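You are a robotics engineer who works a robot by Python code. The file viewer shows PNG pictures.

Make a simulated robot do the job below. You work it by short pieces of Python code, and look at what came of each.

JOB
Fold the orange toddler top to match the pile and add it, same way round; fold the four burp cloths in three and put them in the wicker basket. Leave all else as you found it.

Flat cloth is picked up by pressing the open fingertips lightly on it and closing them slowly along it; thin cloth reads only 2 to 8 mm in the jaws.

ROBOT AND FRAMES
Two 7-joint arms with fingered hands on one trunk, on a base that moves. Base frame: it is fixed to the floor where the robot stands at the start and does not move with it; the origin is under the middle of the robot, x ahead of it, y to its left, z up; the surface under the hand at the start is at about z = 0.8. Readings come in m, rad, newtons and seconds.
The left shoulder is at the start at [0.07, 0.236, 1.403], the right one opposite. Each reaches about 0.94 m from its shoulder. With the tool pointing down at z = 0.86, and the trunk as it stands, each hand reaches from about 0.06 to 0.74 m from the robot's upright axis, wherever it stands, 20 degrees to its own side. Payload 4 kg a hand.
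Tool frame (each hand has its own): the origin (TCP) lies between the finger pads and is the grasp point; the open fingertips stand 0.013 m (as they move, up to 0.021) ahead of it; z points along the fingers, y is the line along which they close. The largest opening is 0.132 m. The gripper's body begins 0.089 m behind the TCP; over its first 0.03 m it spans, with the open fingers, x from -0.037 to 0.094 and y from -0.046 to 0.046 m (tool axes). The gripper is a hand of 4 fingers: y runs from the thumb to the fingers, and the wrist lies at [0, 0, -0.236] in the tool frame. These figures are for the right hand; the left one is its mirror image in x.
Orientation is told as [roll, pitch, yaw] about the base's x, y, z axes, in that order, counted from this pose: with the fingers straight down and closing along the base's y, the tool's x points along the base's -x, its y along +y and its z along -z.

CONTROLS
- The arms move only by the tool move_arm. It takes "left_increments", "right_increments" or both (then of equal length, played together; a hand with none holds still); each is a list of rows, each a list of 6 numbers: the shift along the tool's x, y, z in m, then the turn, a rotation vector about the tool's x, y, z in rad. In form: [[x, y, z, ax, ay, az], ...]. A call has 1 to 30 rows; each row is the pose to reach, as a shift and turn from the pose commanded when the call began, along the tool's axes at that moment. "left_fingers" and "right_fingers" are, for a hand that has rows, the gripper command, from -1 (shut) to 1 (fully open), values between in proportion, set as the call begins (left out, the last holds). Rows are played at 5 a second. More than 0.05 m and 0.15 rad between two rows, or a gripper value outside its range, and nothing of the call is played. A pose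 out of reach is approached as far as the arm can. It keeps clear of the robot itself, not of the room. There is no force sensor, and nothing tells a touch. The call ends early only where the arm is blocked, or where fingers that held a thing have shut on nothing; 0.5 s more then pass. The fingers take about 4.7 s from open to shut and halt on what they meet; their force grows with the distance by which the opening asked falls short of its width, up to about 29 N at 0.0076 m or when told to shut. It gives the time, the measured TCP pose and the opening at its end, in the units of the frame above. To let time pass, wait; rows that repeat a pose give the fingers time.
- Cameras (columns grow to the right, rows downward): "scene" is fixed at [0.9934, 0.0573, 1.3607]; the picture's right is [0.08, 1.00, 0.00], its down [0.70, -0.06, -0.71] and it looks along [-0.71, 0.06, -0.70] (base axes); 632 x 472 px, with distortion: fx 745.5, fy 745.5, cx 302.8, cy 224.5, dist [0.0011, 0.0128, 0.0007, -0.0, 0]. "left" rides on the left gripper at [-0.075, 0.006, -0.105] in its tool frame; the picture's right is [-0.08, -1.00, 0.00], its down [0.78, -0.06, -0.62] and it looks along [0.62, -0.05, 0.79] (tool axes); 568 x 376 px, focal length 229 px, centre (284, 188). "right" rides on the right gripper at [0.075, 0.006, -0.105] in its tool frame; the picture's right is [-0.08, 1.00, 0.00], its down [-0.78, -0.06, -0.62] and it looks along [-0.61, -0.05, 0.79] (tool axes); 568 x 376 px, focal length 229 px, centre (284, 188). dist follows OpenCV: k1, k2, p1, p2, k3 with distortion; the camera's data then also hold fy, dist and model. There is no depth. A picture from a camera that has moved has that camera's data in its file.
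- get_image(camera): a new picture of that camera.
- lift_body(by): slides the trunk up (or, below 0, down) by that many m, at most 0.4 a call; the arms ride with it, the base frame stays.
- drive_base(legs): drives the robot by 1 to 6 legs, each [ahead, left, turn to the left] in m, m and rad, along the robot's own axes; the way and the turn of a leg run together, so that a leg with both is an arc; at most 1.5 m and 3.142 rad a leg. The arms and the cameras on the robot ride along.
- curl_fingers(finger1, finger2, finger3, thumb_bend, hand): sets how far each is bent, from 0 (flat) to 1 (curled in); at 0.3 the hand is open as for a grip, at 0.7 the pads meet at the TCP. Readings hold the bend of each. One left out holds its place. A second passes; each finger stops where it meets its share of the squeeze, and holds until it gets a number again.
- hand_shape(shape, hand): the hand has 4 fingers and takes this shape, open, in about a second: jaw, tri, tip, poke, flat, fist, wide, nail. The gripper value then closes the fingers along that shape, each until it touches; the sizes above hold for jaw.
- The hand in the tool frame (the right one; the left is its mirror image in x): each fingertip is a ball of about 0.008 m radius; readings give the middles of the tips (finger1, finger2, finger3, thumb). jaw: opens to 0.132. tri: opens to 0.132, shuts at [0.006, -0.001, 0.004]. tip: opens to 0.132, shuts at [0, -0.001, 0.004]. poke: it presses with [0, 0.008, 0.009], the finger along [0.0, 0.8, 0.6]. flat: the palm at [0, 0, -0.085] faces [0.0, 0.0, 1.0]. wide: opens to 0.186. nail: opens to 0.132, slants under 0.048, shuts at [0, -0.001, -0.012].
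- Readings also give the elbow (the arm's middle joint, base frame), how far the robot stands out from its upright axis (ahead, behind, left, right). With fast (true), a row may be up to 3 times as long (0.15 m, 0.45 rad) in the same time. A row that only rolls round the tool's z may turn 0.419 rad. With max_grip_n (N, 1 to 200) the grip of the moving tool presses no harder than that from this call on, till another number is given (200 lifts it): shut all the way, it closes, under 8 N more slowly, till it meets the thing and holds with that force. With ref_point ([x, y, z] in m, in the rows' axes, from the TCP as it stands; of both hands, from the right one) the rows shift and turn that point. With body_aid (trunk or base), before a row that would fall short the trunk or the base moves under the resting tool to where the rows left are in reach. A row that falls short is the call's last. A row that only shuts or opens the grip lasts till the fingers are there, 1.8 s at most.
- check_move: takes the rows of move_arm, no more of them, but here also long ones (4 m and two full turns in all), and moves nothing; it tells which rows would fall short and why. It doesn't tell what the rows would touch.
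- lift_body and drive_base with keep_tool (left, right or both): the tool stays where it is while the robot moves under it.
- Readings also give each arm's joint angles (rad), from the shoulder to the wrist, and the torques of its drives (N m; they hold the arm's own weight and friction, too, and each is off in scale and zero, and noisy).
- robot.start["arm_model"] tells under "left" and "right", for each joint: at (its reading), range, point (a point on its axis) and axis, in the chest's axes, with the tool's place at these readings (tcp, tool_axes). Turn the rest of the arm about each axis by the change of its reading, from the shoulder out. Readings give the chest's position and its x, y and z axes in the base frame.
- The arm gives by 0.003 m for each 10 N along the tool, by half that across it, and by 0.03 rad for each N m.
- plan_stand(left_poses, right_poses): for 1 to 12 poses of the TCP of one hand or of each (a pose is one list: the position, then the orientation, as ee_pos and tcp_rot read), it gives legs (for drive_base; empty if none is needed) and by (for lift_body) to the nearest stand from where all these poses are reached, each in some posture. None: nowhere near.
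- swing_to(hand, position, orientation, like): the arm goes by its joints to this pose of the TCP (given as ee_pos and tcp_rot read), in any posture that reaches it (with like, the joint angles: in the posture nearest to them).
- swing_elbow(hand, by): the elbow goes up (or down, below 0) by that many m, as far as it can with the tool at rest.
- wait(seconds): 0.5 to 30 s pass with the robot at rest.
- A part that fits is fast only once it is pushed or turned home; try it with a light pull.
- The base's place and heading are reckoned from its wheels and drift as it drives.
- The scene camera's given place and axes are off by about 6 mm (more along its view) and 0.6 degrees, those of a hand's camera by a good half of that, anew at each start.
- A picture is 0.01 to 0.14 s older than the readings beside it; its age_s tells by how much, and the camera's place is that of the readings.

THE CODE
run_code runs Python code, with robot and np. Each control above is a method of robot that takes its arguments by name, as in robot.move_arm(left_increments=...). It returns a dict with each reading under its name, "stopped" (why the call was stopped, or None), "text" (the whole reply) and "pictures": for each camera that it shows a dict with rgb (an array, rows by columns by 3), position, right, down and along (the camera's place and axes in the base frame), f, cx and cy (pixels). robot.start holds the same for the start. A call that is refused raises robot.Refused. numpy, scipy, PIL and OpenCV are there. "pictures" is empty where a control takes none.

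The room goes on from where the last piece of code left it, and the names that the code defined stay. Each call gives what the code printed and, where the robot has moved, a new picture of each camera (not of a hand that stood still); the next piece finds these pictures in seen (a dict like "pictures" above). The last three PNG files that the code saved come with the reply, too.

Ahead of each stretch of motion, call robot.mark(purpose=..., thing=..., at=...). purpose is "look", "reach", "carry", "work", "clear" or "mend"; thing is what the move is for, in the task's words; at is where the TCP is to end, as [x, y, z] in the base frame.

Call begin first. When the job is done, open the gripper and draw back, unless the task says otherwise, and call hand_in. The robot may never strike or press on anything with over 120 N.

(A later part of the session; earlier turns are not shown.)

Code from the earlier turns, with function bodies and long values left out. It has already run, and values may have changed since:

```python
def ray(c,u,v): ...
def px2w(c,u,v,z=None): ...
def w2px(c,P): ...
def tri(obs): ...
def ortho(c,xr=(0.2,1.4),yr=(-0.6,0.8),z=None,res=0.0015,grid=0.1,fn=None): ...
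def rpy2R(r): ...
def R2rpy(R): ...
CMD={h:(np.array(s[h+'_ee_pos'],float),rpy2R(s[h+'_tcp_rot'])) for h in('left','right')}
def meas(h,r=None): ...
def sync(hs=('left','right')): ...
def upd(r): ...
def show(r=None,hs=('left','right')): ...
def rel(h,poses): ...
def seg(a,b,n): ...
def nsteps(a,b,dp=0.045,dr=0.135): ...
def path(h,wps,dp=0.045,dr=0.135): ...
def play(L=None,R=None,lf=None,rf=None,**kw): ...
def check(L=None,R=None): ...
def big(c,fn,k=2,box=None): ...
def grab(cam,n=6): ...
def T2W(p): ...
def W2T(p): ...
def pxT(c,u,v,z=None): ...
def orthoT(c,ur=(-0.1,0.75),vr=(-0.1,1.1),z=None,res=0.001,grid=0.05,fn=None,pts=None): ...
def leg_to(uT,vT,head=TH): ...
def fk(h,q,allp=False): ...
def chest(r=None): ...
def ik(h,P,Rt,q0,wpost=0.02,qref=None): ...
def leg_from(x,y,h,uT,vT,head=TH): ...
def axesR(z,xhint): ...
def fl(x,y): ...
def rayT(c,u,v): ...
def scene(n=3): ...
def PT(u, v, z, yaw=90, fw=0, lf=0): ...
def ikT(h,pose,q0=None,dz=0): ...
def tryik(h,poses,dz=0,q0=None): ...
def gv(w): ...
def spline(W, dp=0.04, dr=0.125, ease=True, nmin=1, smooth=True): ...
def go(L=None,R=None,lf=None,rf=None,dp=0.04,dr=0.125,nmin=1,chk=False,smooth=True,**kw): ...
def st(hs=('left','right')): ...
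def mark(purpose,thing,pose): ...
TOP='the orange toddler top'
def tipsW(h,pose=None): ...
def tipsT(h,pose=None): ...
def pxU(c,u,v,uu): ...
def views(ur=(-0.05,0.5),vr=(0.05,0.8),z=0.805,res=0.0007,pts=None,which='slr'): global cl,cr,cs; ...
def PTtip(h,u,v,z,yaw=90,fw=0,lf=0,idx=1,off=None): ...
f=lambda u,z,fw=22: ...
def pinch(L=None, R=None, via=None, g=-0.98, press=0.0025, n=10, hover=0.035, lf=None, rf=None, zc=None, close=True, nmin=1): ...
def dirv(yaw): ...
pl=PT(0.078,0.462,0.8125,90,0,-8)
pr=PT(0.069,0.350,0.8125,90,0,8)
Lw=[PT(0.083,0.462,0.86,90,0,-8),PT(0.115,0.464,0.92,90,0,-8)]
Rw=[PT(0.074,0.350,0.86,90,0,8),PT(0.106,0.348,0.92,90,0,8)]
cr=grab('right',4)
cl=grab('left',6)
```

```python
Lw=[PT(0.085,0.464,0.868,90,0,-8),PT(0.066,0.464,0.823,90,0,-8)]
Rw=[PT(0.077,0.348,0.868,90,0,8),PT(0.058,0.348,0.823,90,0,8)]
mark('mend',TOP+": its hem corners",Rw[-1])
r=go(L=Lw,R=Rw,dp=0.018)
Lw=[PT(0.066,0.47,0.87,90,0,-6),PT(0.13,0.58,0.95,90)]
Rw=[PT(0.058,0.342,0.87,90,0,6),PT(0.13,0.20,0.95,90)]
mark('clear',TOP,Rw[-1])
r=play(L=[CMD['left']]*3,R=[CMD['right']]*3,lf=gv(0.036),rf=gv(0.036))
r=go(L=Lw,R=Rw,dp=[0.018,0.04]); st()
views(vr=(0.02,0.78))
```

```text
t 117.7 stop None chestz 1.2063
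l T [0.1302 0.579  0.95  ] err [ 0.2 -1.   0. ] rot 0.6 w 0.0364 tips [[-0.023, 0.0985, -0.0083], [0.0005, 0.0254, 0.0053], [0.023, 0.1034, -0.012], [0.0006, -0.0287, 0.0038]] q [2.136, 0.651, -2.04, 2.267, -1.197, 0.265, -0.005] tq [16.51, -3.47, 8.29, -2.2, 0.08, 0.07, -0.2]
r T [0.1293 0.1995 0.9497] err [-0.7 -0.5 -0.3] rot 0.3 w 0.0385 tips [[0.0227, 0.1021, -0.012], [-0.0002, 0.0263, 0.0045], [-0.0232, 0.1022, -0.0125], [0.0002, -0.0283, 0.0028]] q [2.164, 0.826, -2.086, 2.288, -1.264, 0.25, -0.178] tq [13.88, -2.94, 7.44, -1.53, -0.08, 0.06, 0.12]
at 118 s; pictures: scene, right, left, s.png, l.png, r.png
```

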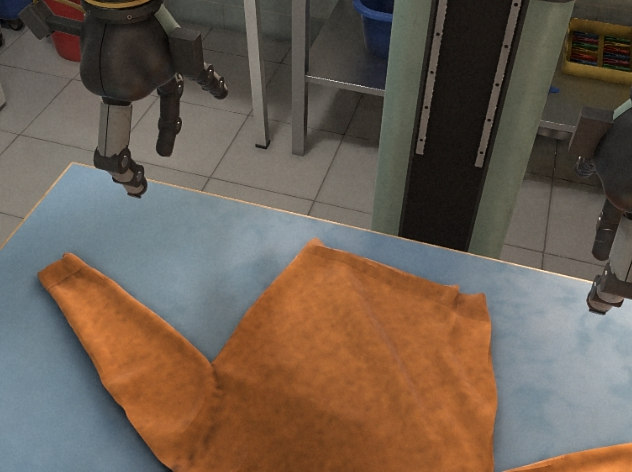

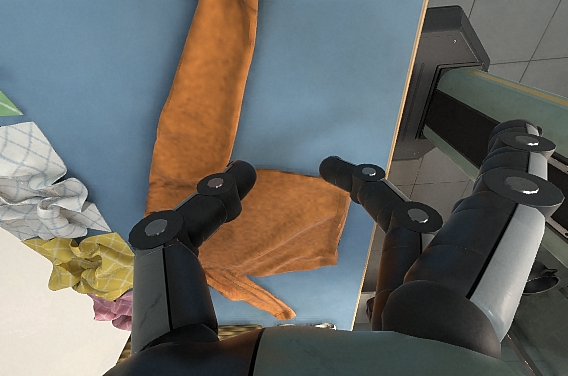

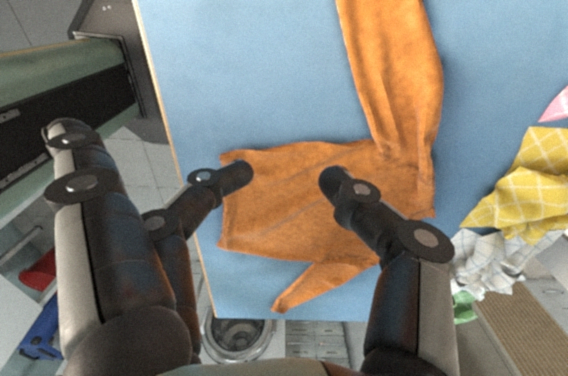

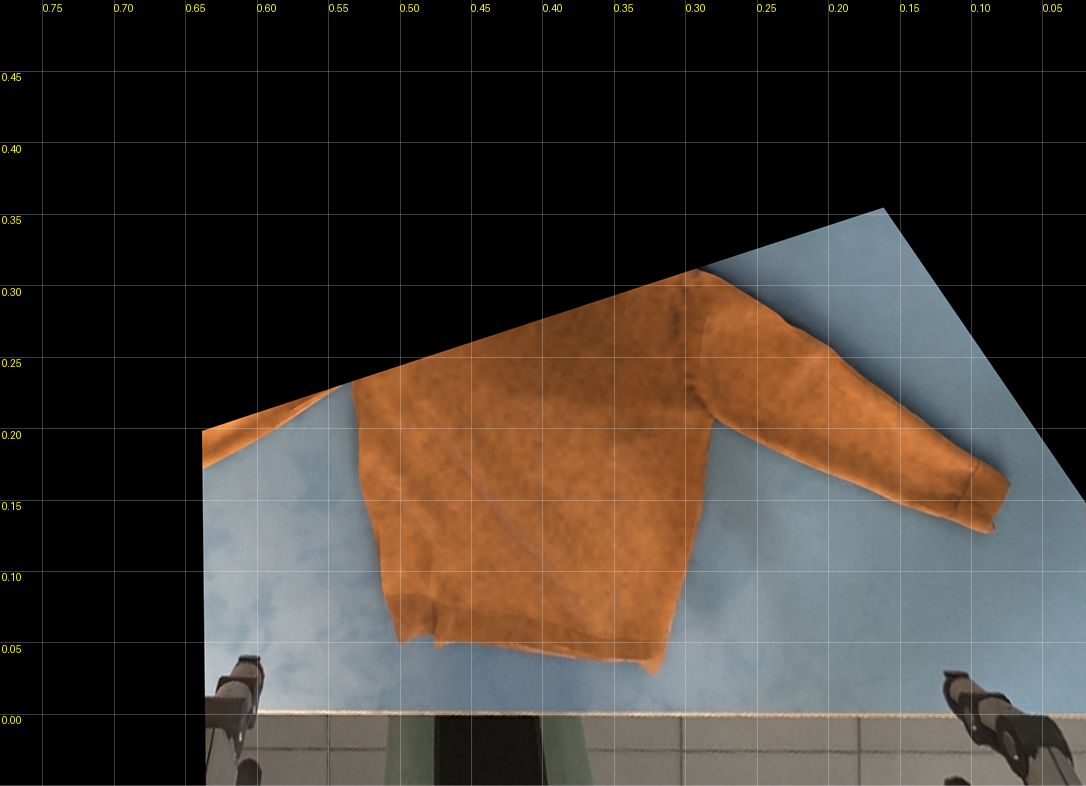

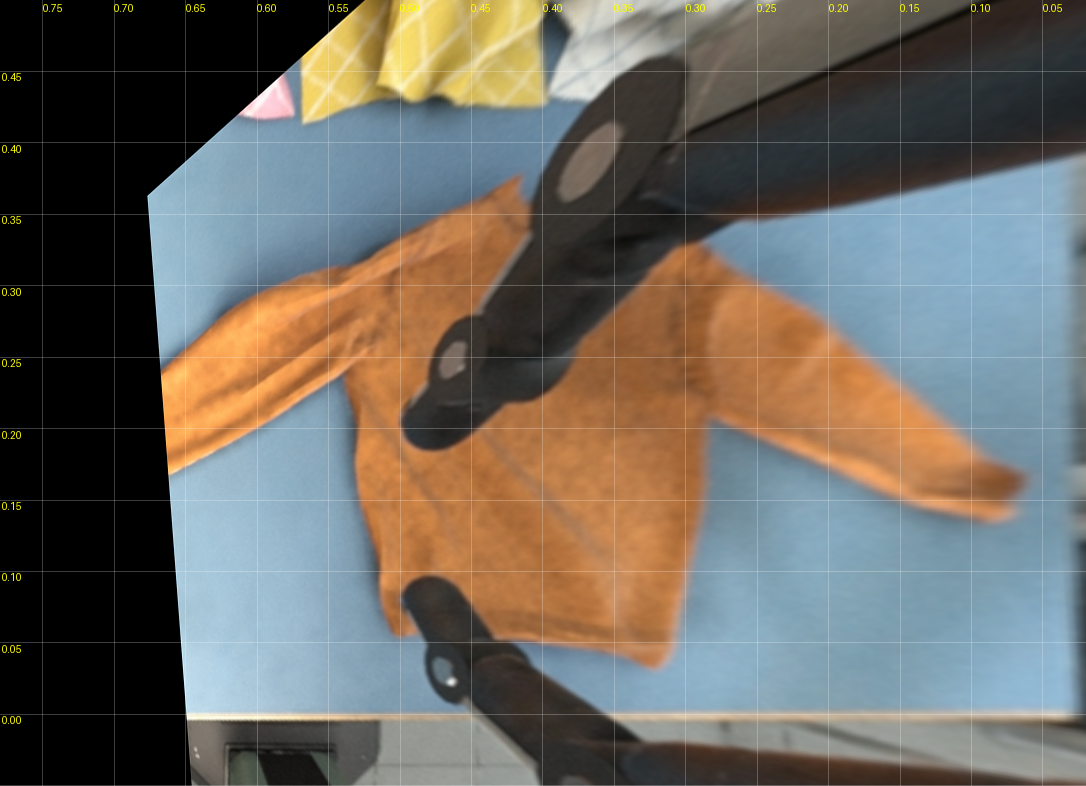

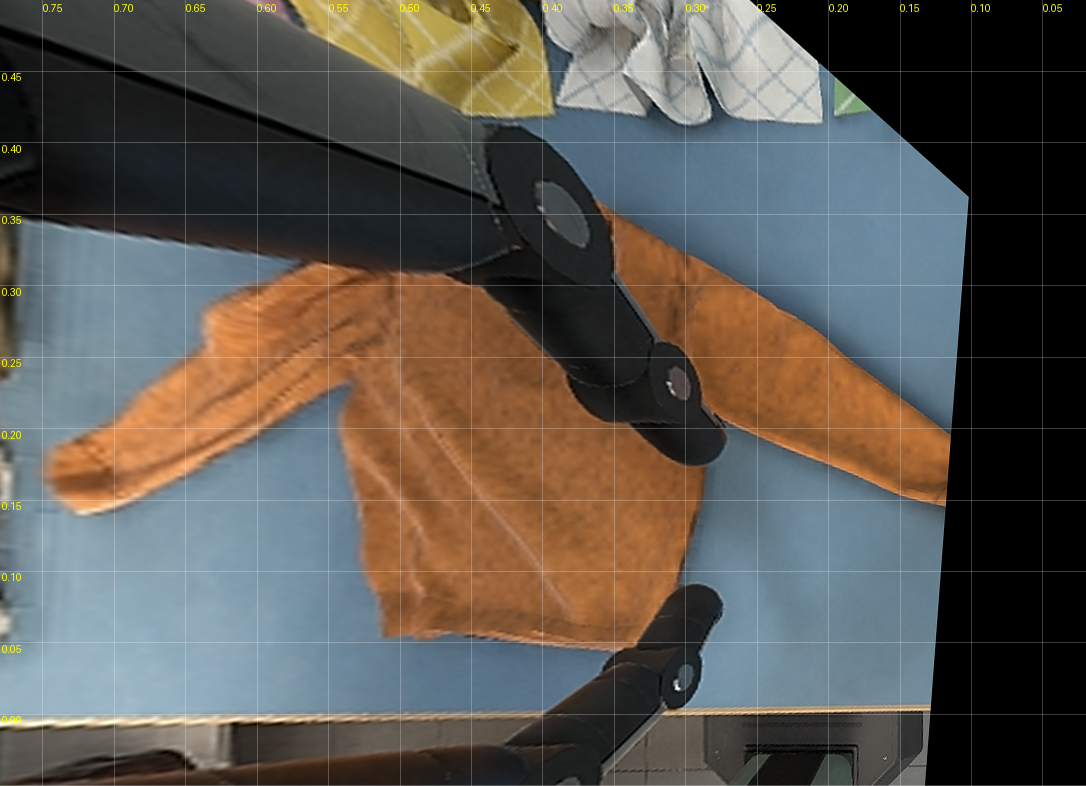

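```python
mark('reach',TOP+": its cuffs",PT(0.149,0.091,0.8125))
r=go(L=[PT(0.15,0.68,0.90,82),PT(0.16,0.705,0.85,80)],R=[PT(0.145,0.115,0.90,140),PT(0.149,0.091,0.85,153)]); st()
pts=list(tipsT('left'))+list(tipsT('right'))
cl=grab('left',4); cr=grab('right',2)
orthoT(cl,(0.02,0.32),(0.52,0.85),0.808,0.0005,fn='a.png',pts=pts,grid=0.025)
orthoT(cr,(0.02,0.32),(0.0,0.33),0.806,0.0005,fn='b.png',pts=pts,grid=0.025)
```

```text
t 120.2 stop None chestz 1.2057
l T [0.1604 0.7046 0.8494] err [ 0.4 -0.4 -0.6] rot 0.4 w 0.0364 tips [[-0.0223, 0.1035, -0.0123], [0.0005, 0.0254, 0.0053], [0.023, 0.1034, -0.012], [0.0006, -0.0287, 0.0038]] q [1.96, 0.937, -2.224, 2.108, -1.164, 0.026, -0.637] tq [17.03, -4.45, 8.56, 0.9, 0.06, 0.0, -0.14]
r T [0.1485 0.0894 0.8503] err [-0.5 -1.6  0.3] rot 0.2 w 0.0385 tips [[0.0227, 0.1021, -0.012], [-0.0002, 0.0263, 0.0045], [-0.0232, 0.1022, -0.0125], [0.0002, -0.0283, 0.0028]] q [2.009, 1.054, -2.272, 2.107, -1.194, 0.023, -1.695] tq [13.05, -4.14, 7.59, -0.04, 0.1, -0.14, 0.0]
at 120 s; pictures: scene, right, left, a.png, b.png
```

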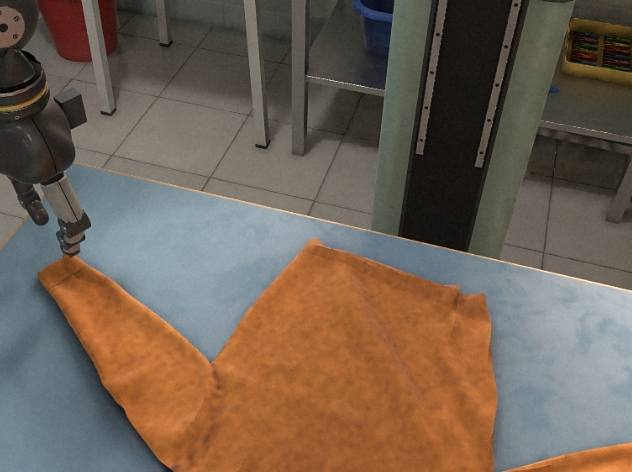

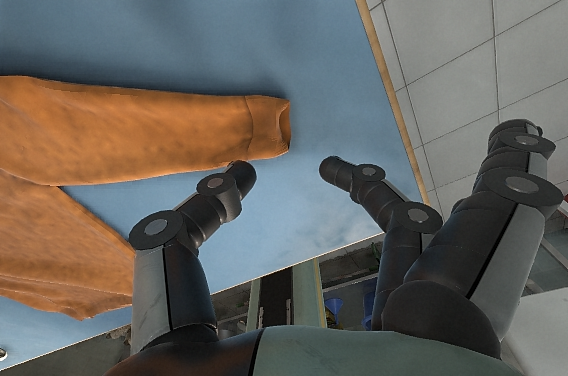

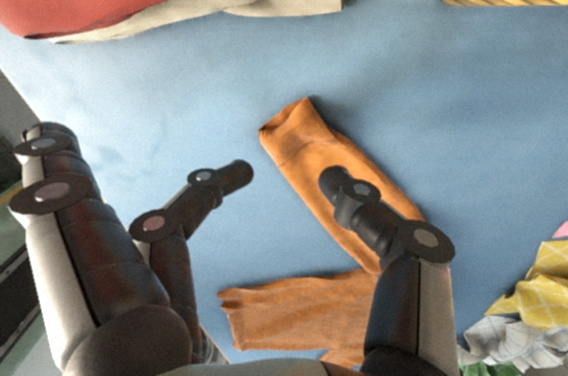

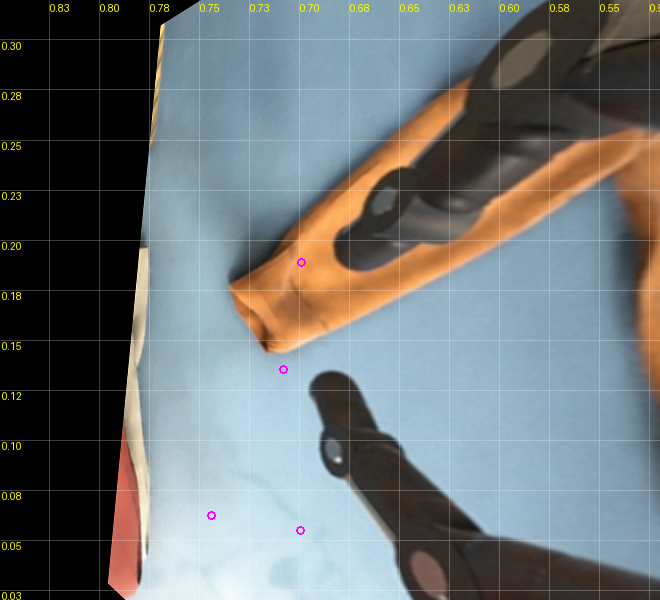

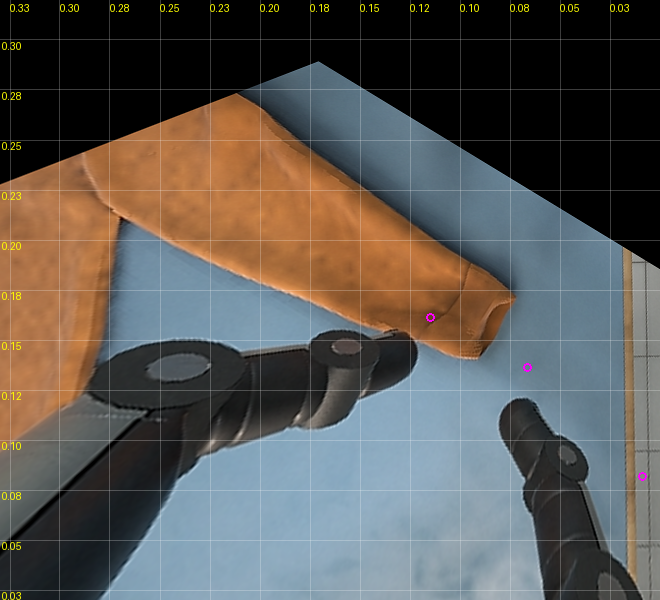

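```python
pl=PT(0.161,0.707,0.8125,80); pr=PT(0.160,0.094,0.8125,153)
r=go(L=[pl],R=[pr],dp=0.015)
r=play(L=[pl]*7,R=[pr]*7,lf=-1,rf=-1); st()
Rw=[PT(0.163,0.11,0.86,153),PT(0.17,0.25,0.93,153),PT(0.17,0.40,0.94,153),PT(0.17,0.50,0.90,153),PT(0.168,0.548,0.852,153)]
go(R=Rw,chk=True)
mark('work',TOP+": fold its right side in",Rw[-1])
r=go(R=Rw,dp=[0.02,0.035,0.035,0.028,0.02]); st()
```

```text
t 125.6 stop None chestz 1.2057
l T [0.1635 0.7057 0.8147] err [ 2.5 -1.3  2.2] rot 0.9 w 0.0 tips [[-0.0229, 0.0783, 0.0037], [-0.0003, 0.0034, 0.0065], [0.0228, 0.0777, 0.003], [0.0006, -0.0124, 0.0029]] q [1.831, 0.944, -2.178, 2.059, -1.138, -0.054, -0.677] tq [13.11, -3.51, 5.36, 1.87, -0.65, 0.62, -0.22]
r T [0.1602 0.094  0.8144] err [0.2 0.  1.9] rot 0.2 w 0.0 tips [[0.0225, 0.0788, 0.0031], [-0.0007, 0.0034, 0.0068], [-0.0229, 0.0782, 0.0035], [-0.0003, -0.0125, 0.0029]] q [1.812, 1.042, -2.145, 2.023, -1.183, -0.051, -1.737] tq [12.04, -2.0, 6.0, 0.44, -0.42, -0.1, 0.07]
15 rows every row is in reach
t 130.8 stop None chestz 1.2054
l T [0.1633 0.7059 0.8147] err [ 2.3 -1.1  2.2] rot 0.9 w 0.0 tips [[-0.0232, 0.0773, 0.0036], [-0.0003, 0.0034, 0.0065], [0.0228, 0.0777, 0.003], [0.0006, -0.0124, 0.0029]] q [1.831, 0.944, -2.176, 2.061, -1.138, -0.054, -0.675] tq [12.67, -3.43, 5.19, 1.25, -0.75, 0.31, -0.24]
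r T [0.1667 0.5471 0.8526] err [-1.3 -0.9  0.6] rot 0.4 w 0.0 tips [[0.0225, 0.0788, 0.0031], [-0.0007, 0.0034, 0.0068], [-0.0229, 0.0782, 0.0035], [-0.0003, -0.0125, 0.0029]] q [1.791, -0.194, -1.955, 1.494, -1.154, 0.244, -0.976] tq [18.34, 3.51, 7.9, -2.05, 0.0, 0.05, 0.0]
at 131 s; pictures: scene, right, left
```

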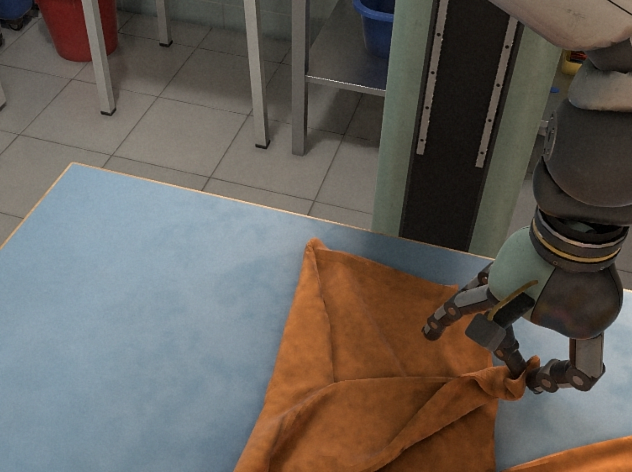

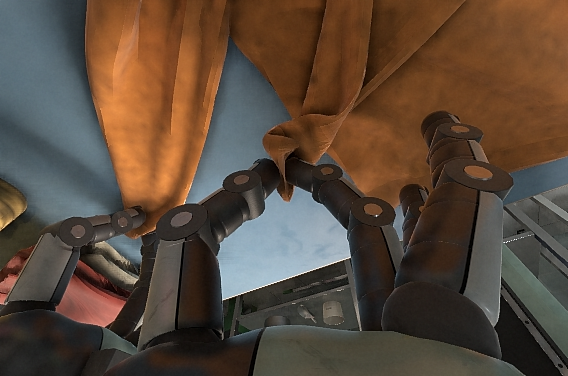

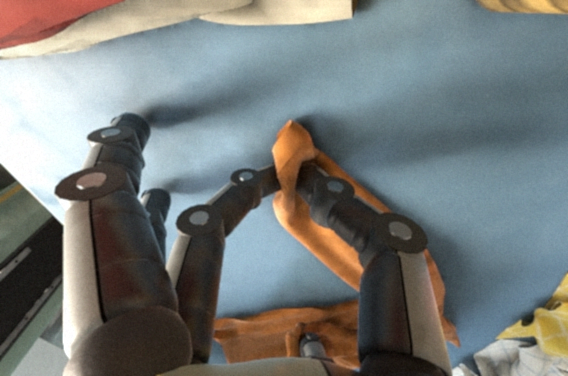

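```python
cs=scene(3); orthoT(cs,(0.0,0.38),(0.22,0.65),0.81,0.0005,fn='a.png',grid=0.025)
```

```text
at 131 s; pictures: a.png
```

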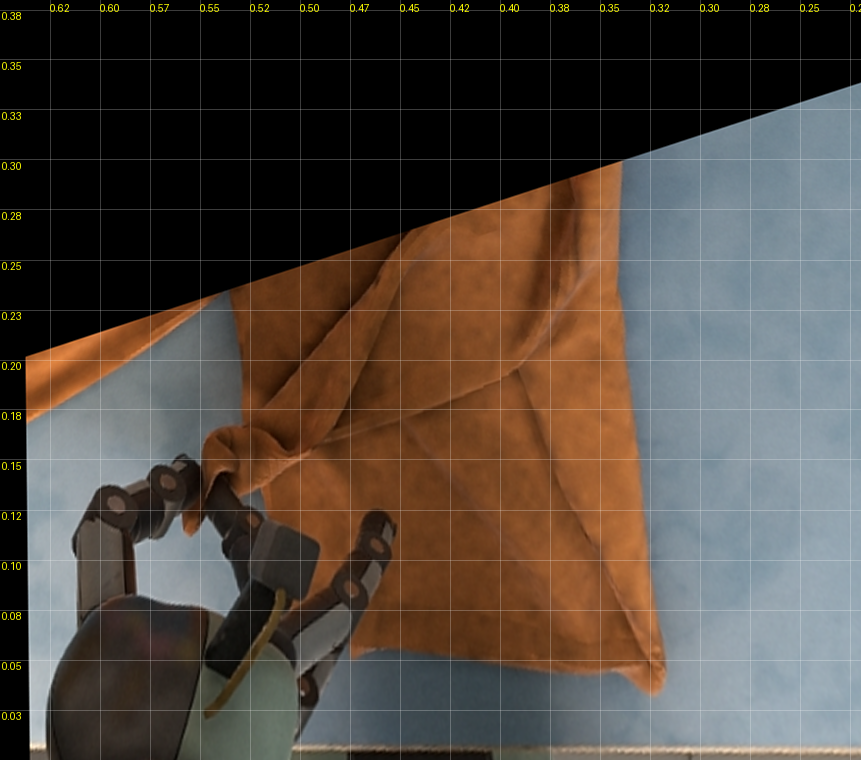

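```python
Rw=[PT(0.15,0.515,0.885,142),PT(0.112,0.445,0.888,118),PT(0.08,0.398,0.852,98),PT(0.068,0.388,0.828,92)]
mark('work',TOP+": lay its right sleeve down the back",Rw[-1])
r=go(R=Rw,dp=0.022)
Rw=[PT(0.068,0.385,0.875,92),PT(0.20,0.20,0.96,90)]
mark('clear',TOP,Rw[-1])
r=play(R=[CMD['right']]*3,rf=gv(0.036))
r=go(R=Rw,dp=[0.018,0.04]); st(['right'])
views(ur=(0,0.45),vr=(0.2,0.78),z=0.81,res=0.0006,which='sr')
```

```text
t 138.7 stop None chestz 1.2063
r T [0.1995 0.1991 0.9602] err [-0.5 -0.9  0.2] rot 0.5 w 0.0351 tips [[0.0231, 0.1033, -0.012], [-0.0001, 0.0259, 0.0054], [-0.0231, 0.1021, -0.0121], [0.0, -0.028, 0.0039]] q [2.121, 0.733, -2.079, 2.016, -1.283, 0.309, -0.356] tq [16.53, -3.12, 8.16, -2.25, -0.12, 0.08, 0.12]
at 139 s; pictures: scene, right, s.png, r.png
```

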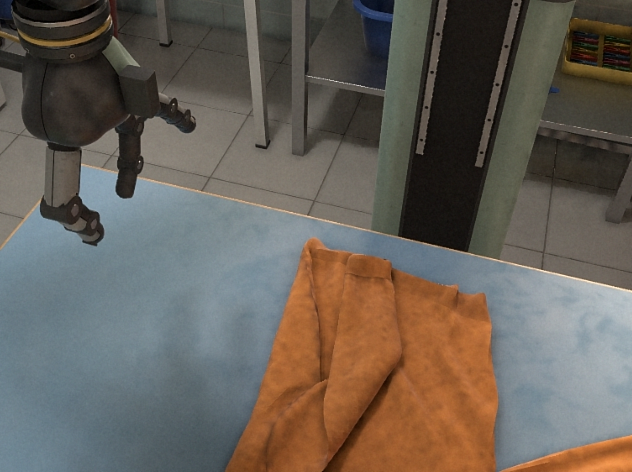

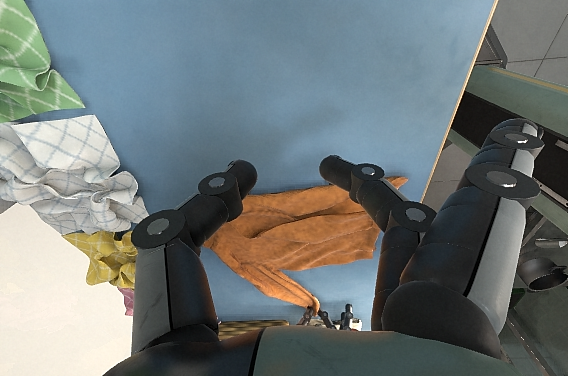

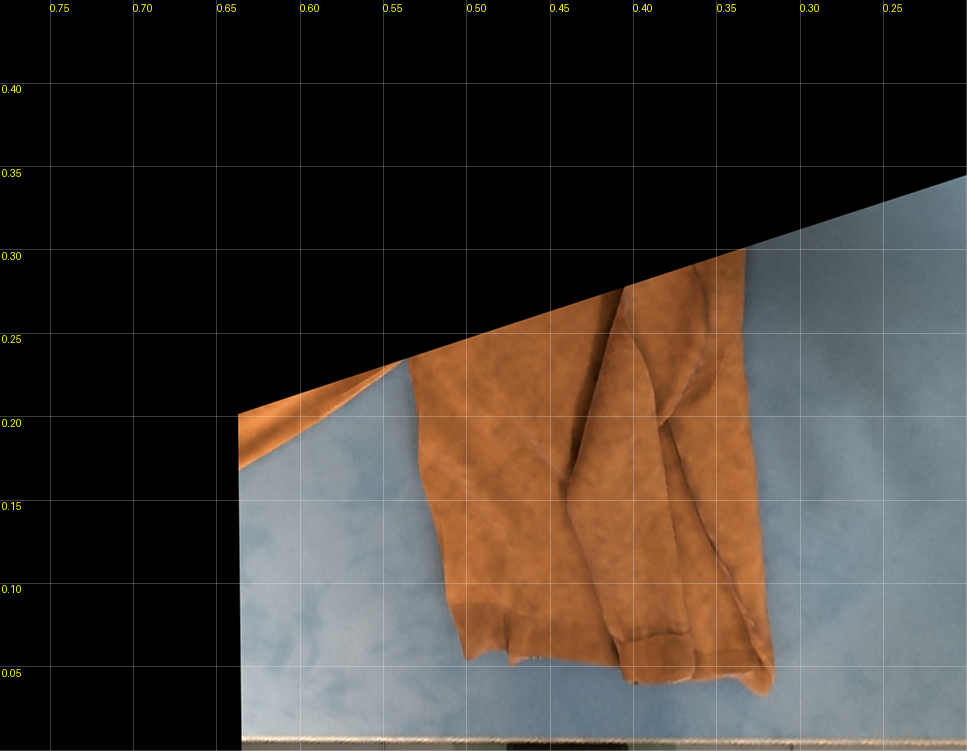

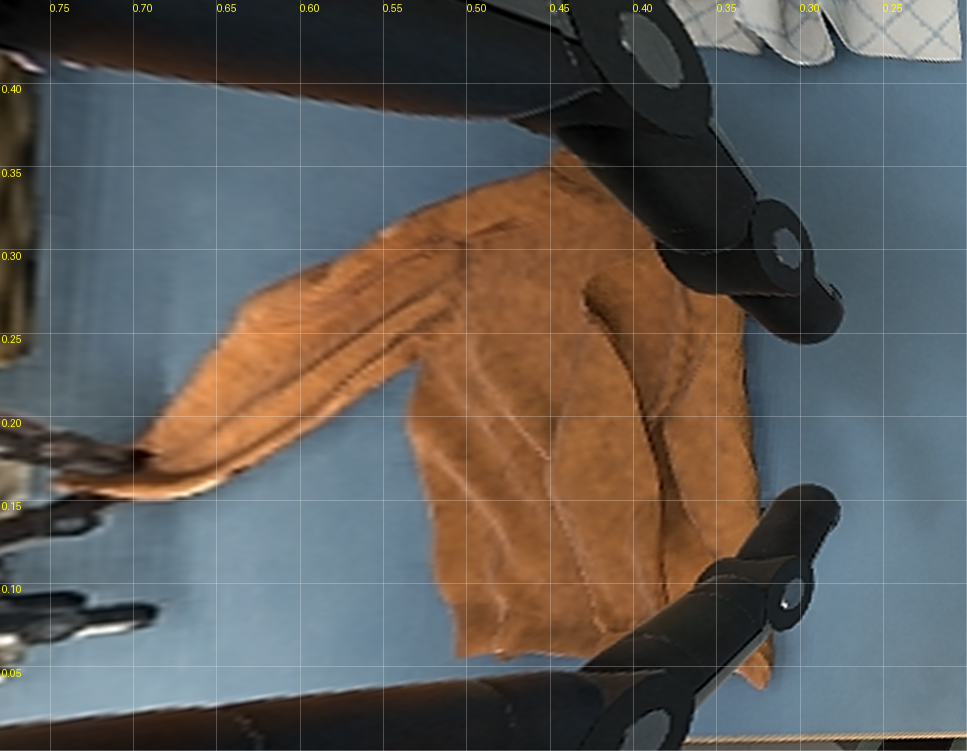

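```python
Lw=[PT(0.165,0.69,0.86,78),PT(0.172,0.56,0.93,65),PT(0.172,0.41,0.945,55),PT(0.172,0.31,0.905,50),PT(0.17,0.263,0.858,50)]
Rw=[PT(0.2,0.18,0.965,90),PT(0.2,0.13,0.97,90),PT(0.2,0.09,0.975,90),PT(0.2,0.07,0.98,90),PT(0.2,0.06,0.98,90)]
go(L=Lw,R=Rw,chk=True)
mark('work',TOP+": fold its left side in",Lw[-1])
r=go(L=Lw,R=Rw,dp=[0.02,0.035,0.035,0.028,0.02]); st()
cs=scene(3); orthoT(cs,(0.0,0.38),(0.22,0.65),0.81,0.0005,fn='a.png',grid=0.025)
```

```text
15 rows every row is in reach
t 143.5 stop None chestz 1.2056
l T [0.1708 0.262  0.8585] err [ 0.8 -1.   0.5] rot 0.1 w 0.0 tips [[-0.0232, 0.0773, 0.0036], [-0.0003, 0.0034, 0.0065], [0.0228, 0.0777, 0.003], [0.0006, -0.0124, 0.0029]] q [1.819, -0.288, -1.983, 1.384, -1.133, 0.316, -0.569] tq [20.83, 1.71, 9.07, -2.49, 0.12, -0.06, -0.2]
r T [0.1998 0.0585 0.979 ] err [-0.2 -1.5 -1. ] rot 0.4 w 0.0351 tips [[0.0231, 0.1033, -0.012], [-0.0001, 0.0259, 0.0054], [-0.0231, 0.1021, -0.0121], [0.0, -0.028, 0.0039]] q [2.264, 1.011, -2.211, 1.925, -1.417, 0.314, -0.757] tq [13.94, -7.21, 8.58, -1.86, -0.02, 0.01, 0.1]
at 144 s; pictures: scene, right, left, a.png
```

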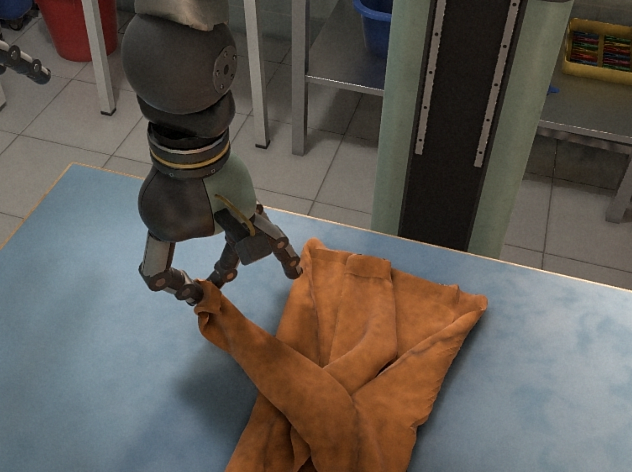

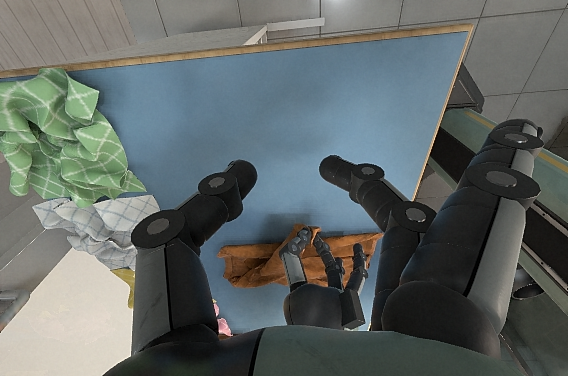

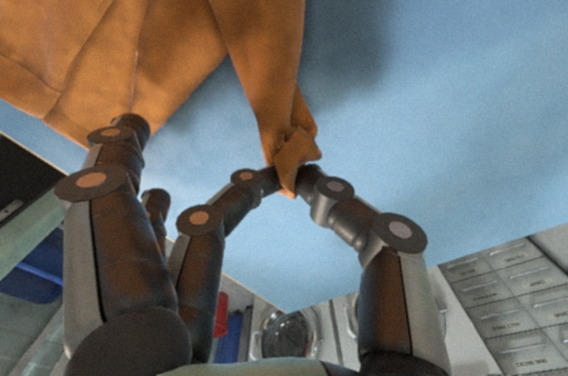

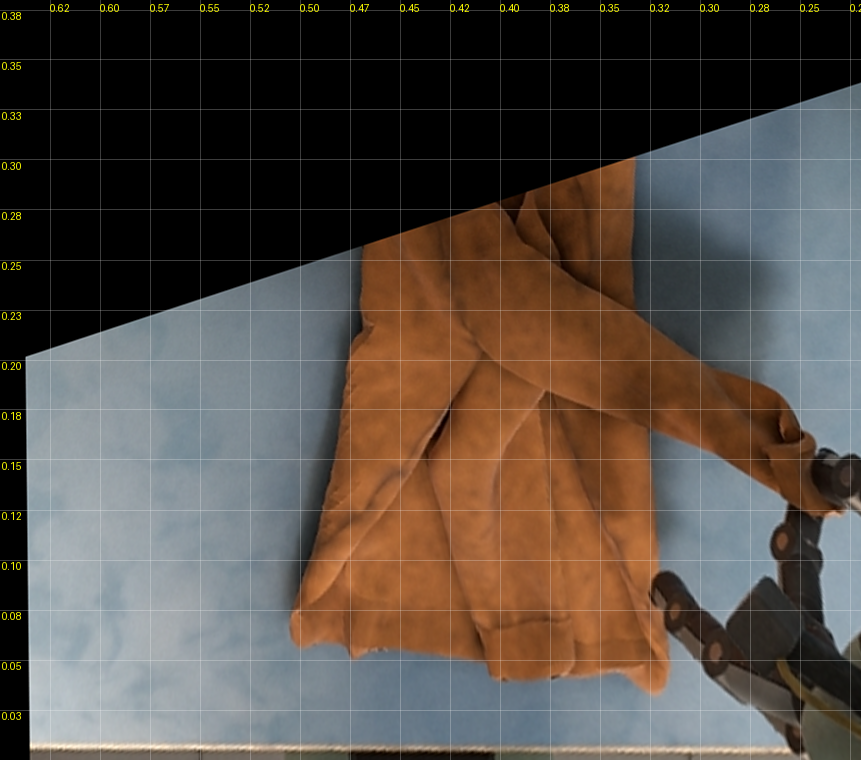

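```python
Lw=[PT(0.152,0.30,0.888,58),PT(0.118,0.37,0.892,85),PT(0.088,0.425,0.856,112),PT(0.078,0.436,0.830,120)]
mark('work',TOP+": lay its left sleeve down the back",Lw[-1])
r=go(L=Lw,dp=0.022)
Lw=[PT(0.078,0.44,0.88,118),PT(0.22,0.52,0.98,90)]
Rw=[PT(0.2,0.10,0.98,90),PT(0.22,0.28,0.98,90)]
mark('clear',TOP,Lw[-1])
r=play(L=[CMD['left']]*3,lf=gv(0.036))
r=go(L=Lw,R=Rw,dp=[0.018,0.04]); st()
views(ur=(0,0.45),vr=(0.2,0.62),z=0.812,res=0.0005)
```

```text
t 151.1 stop None chestz 1.2046
l T [0.2201 0.5197 0.9801] err [ 0.1 -0.3  0.1] rot 0.3 w 0.0364 tips [[-0.0227, 0.1023, -0.0116], [0.0003, 0.0259, 0.0062], [0.0233, 0.1022, -0.0118], [0.0, -0.0281, 0.0025]] q [2.094, 0.421, -1.979, 1.869, -1.251, 0.394, -0.148] tq [20.04, -1.8, 9.42, -3.14, 0.02, 0.11, -0.2]
r T [0.2191 0.2794 0.98  ] err [-0.9 -0.6  0. ] rot 0.5 w 0.0351 tips [[0.0231, 0.1033, -0.012], [-0.0001, 0.0259, 0.0054], [-0.0231, 0.1021, -0.0121], [0.0, -0.028, 0.0039]] q [2.107, 0.515, -2.005, 1.901, -1.269, 0.387, -0.236] tq [17.99, -0.19, 7.94, -3.03, -0.08, 0.11, 0.03]
at 151 s; pictures: scene, right, left, s.png, l.png, r.png
```

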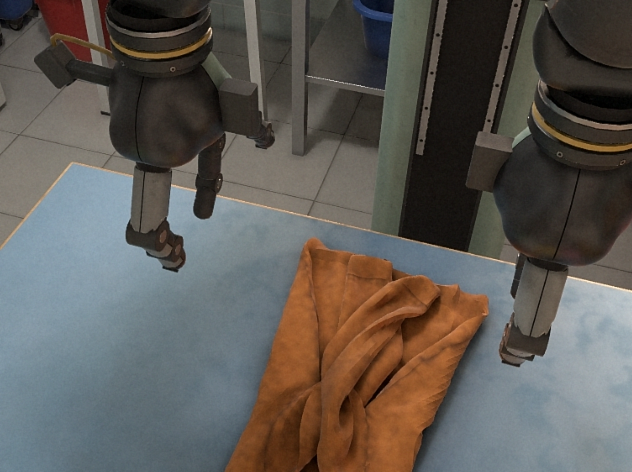

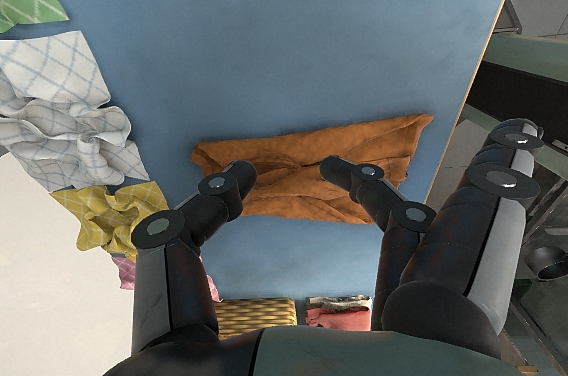

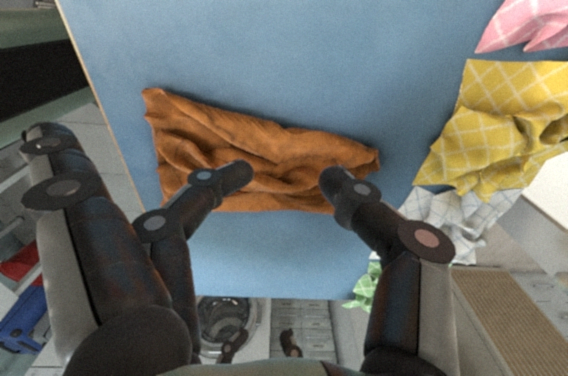

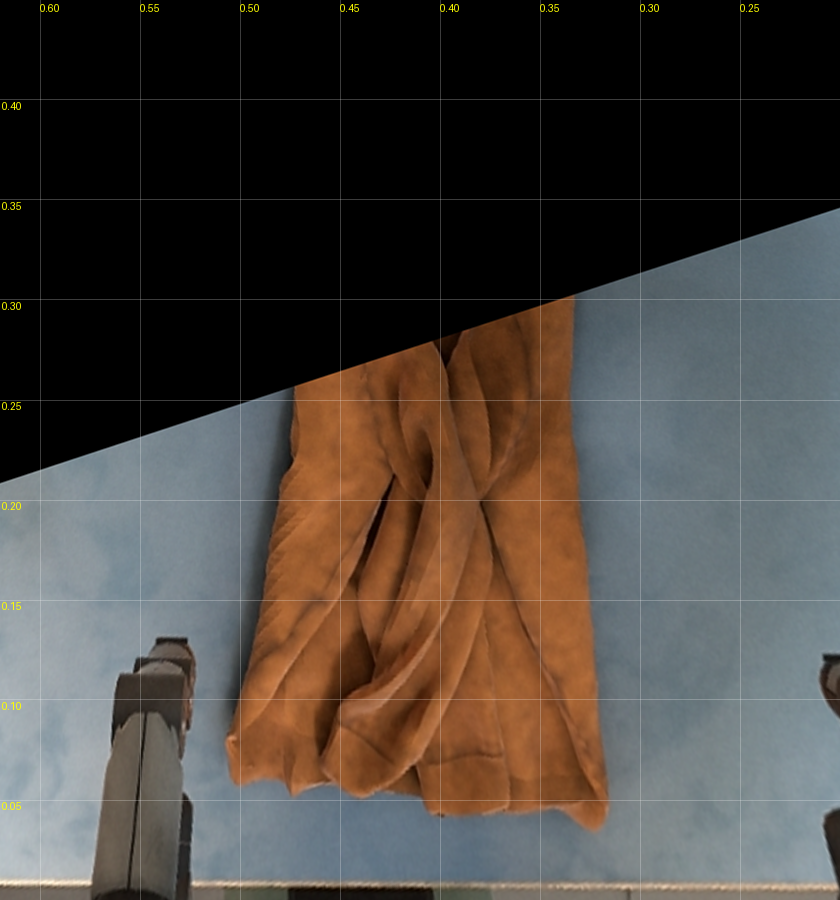

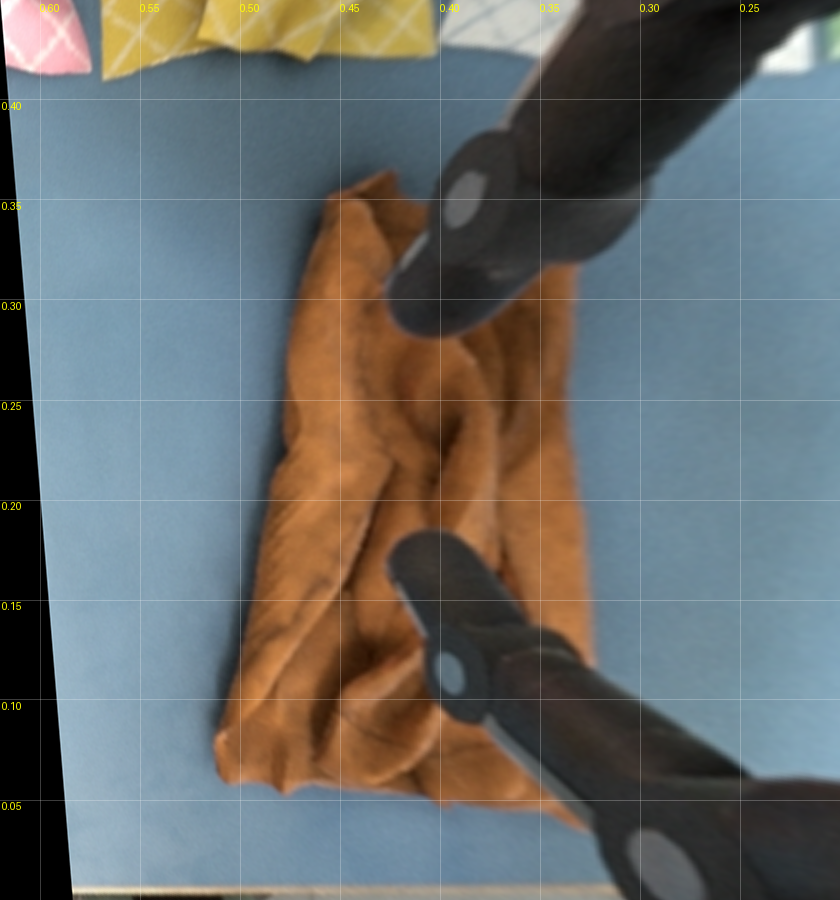

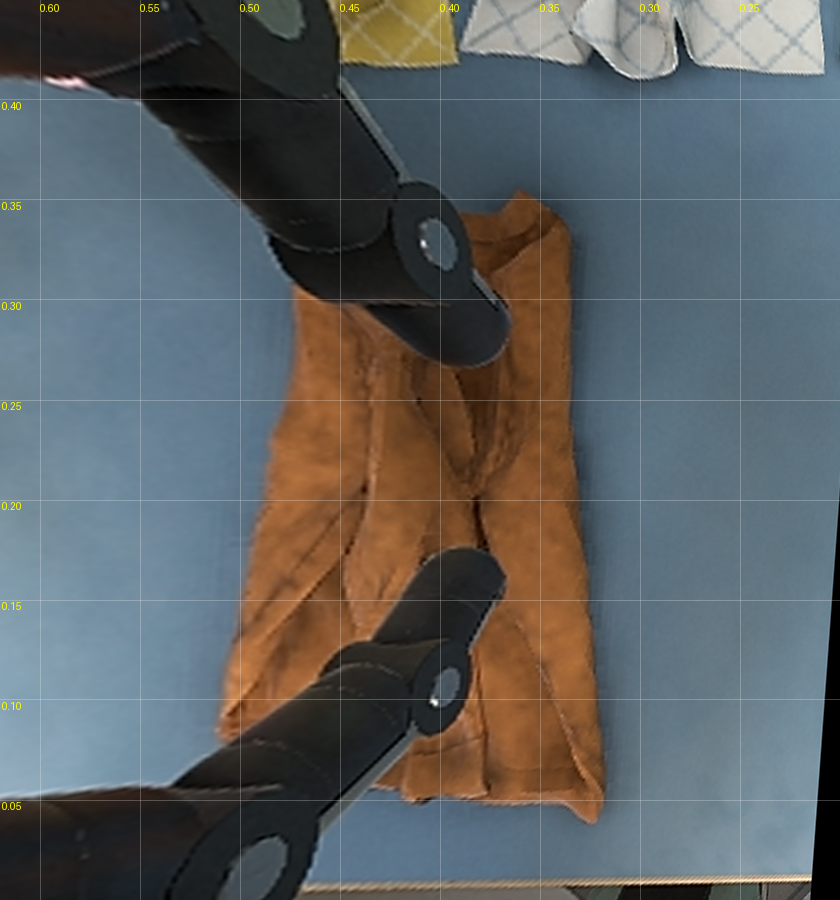

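```python
mark('reach',TOP+": its hem corners",PT(0.060,0.324,0.8125))
r=pinch(L=(0.076,0.498,90,0,-10),R=(0.060,0.324,90,0,10),g=-1,n=7); st()
Lw=[PT(0.078,0.492,0.838,90,0,-11),PT(0.079,0.470,0.845,90,0,-12),PT(0.078,0.457,0.832,90,0,-13)]
Rw=[PT(0.062,0.330,0.838,90,0,11),PT(0.064,0.350,0.843,90,0,12),PT(0.064,0.361,0.826,90,0,13)]
mark('work',TOP+": turn its hem corners in",Rw[-1])
r=go(L=Lw,R=Rw,dp=0.014); st()
```

```text
t 157.2 stop None chestz 1.2057
l T [0.0779 0.4968 0.8149] err [ 1.9 -1.2  2.4] rot 0.7 w 0.0092 tips [[-0.0226, 0.0803, 0.0027], [-0.0002, -0.0036, 0.0011], [0.023, 0.0784, 0.0041], [0.0, -0.0207, 0.0024]] q [1.73, 0.536, -2.072, 2.283, -0.981, -0.192, 0.086] tq [14.64, -2.62, 5.59, 2.27, -0.11, 0.6, -0.23]
r T [0.0604 0.3235 0.8142] err [ 0.4 -0.5  1.7] rot 0.5 w 0.0078 tips [[0.0229, 0.0882, -0.0012], [-0.0012, -0.0008, 0.0027], [-0.0227, 0.0787, 0.004], [0.0005, -0.0181, 0.0019]] q [1.735, 0.586, -2.096, 2.346, -0.983, -0.22, 0.066] tq [12.38, -0.43, 4.76, 2.02, 0.06, 0.57, 0.09]
t 159.0 stop None chestz 1.2064
l T [0.0788 0.4564 0.8318] err [ 0.8 -0.6 -0.2] rot 0.3 w 0.009 tips [[-0.0232, 0.0778, 0.0042], [-0.0002, -0.0036, 0.0011], [0.0232, 0.0768, 0.0047], [0.0, -0.0207, 0.0024]] q [1.737, 0.468, -2.016, 2.262, -0.96, -0.157, 0.138] tq [17.49, -1.19, 8.87, 1.93, 0.63, -0.04, -0.22]
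r T [0.0637 0.3604 0.8261] err [-0.3 -0.6  0.1] rot 0.2 w 0.0078 tips [[0.0229, 0.0882, -0.0012], [0.0001, 0.0001, 0.0028], [-0.0224, 0.0774, 0.0037], [0.0005, -0.0181, 0.0019]] q [1.723, 0.531, -2.035, 2.321, -0.967, -0.195, 0.11] tq [14.78, 0.63, 7.14, 1.66, 0.53, -0.08, 0.1]
at 159 s; pictures: scene, right, left
```

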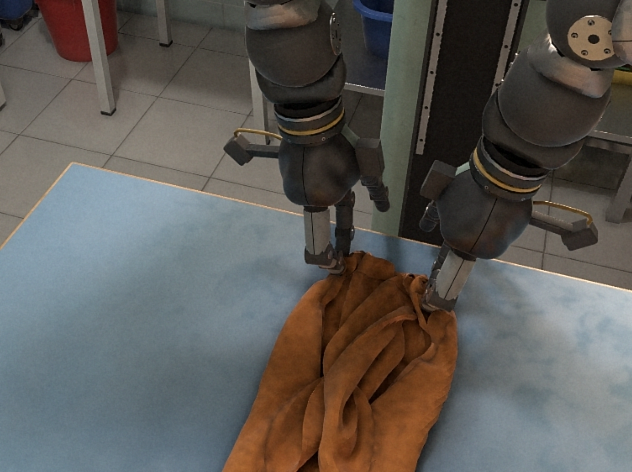

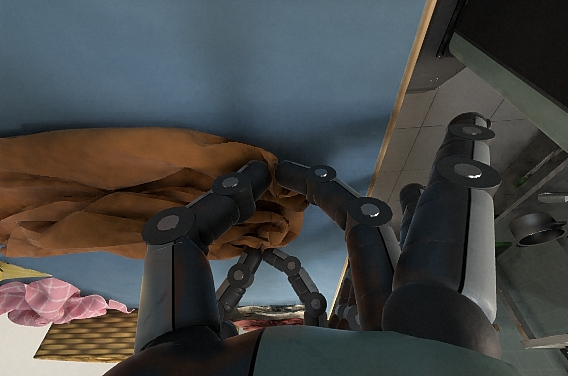

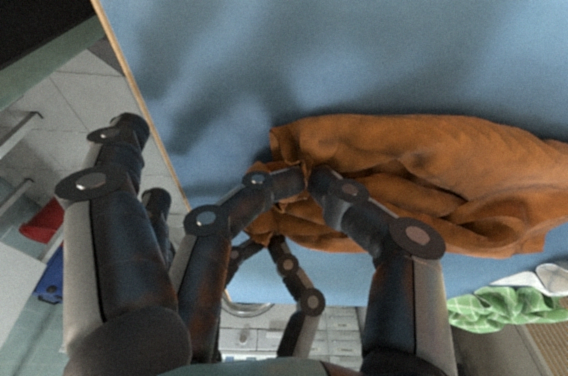

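```python
Lw=[PT(0.079,0.465,0.88,90,0,-11),PT(0.22,0.50,0.96,90,0,-5)]
Rw=[PT(0.064,0.352,0.88,90,0,11),PT(0.22,0.30,0.96,90,0,5)]
mark('clear',TOP,Rw[-1])
r=play(L=[CMD['left']]*3,R=[CMD['right']]*3,lf=gv(0.036),rf=gv(0.036))
r=go(L=Lw,R=Rw,dp=[0.018,0.04]); st()
views(ur=(0,0.45),vr=(0.2,0.62),z=0.812,res=0.0005)
```

```text
t 163.2 stop None chestz 1.2056
l T [0.2201 0.5001 0.9596] err [ 0.1  0.1 -0.4] rot 0.2 w 0.0344 tips [[-0.0227, 0.1029, -0.0115], [-0.0006, 0.0265, 0.0052], [0.0229, 0.0998, -0.0102], [-0.0002, -0.0274, 0.0036]] q [2.019, 0.45, -1.95, 1.88, -1.19, 0.337, -0.136] tq [20.91, -1.2, 10.17, -2.56, 0.29, 0.03, -0.17]
r T [0.2198 0.2986 0.961 ] err [-0.2 -1.4  1. ] rot 0.3 w 0.0365 tips [[0.0229, 0.1023, -0.0119], [0.0005, 0.0263, 0.0053], [-0.0234, 0.1019, -0.0115], [-0.0005, -0.0274, 0.0032]] q [2.042, 0.543, -1.984, 1.909, -1.196, 0.346, -0.213] tq [17.8, -0.75, 8.0, -2.31, 0.05, 0.07, 0.1]
at 163 s; pictures: scene, right, left, s.png, l.png, r.png
```

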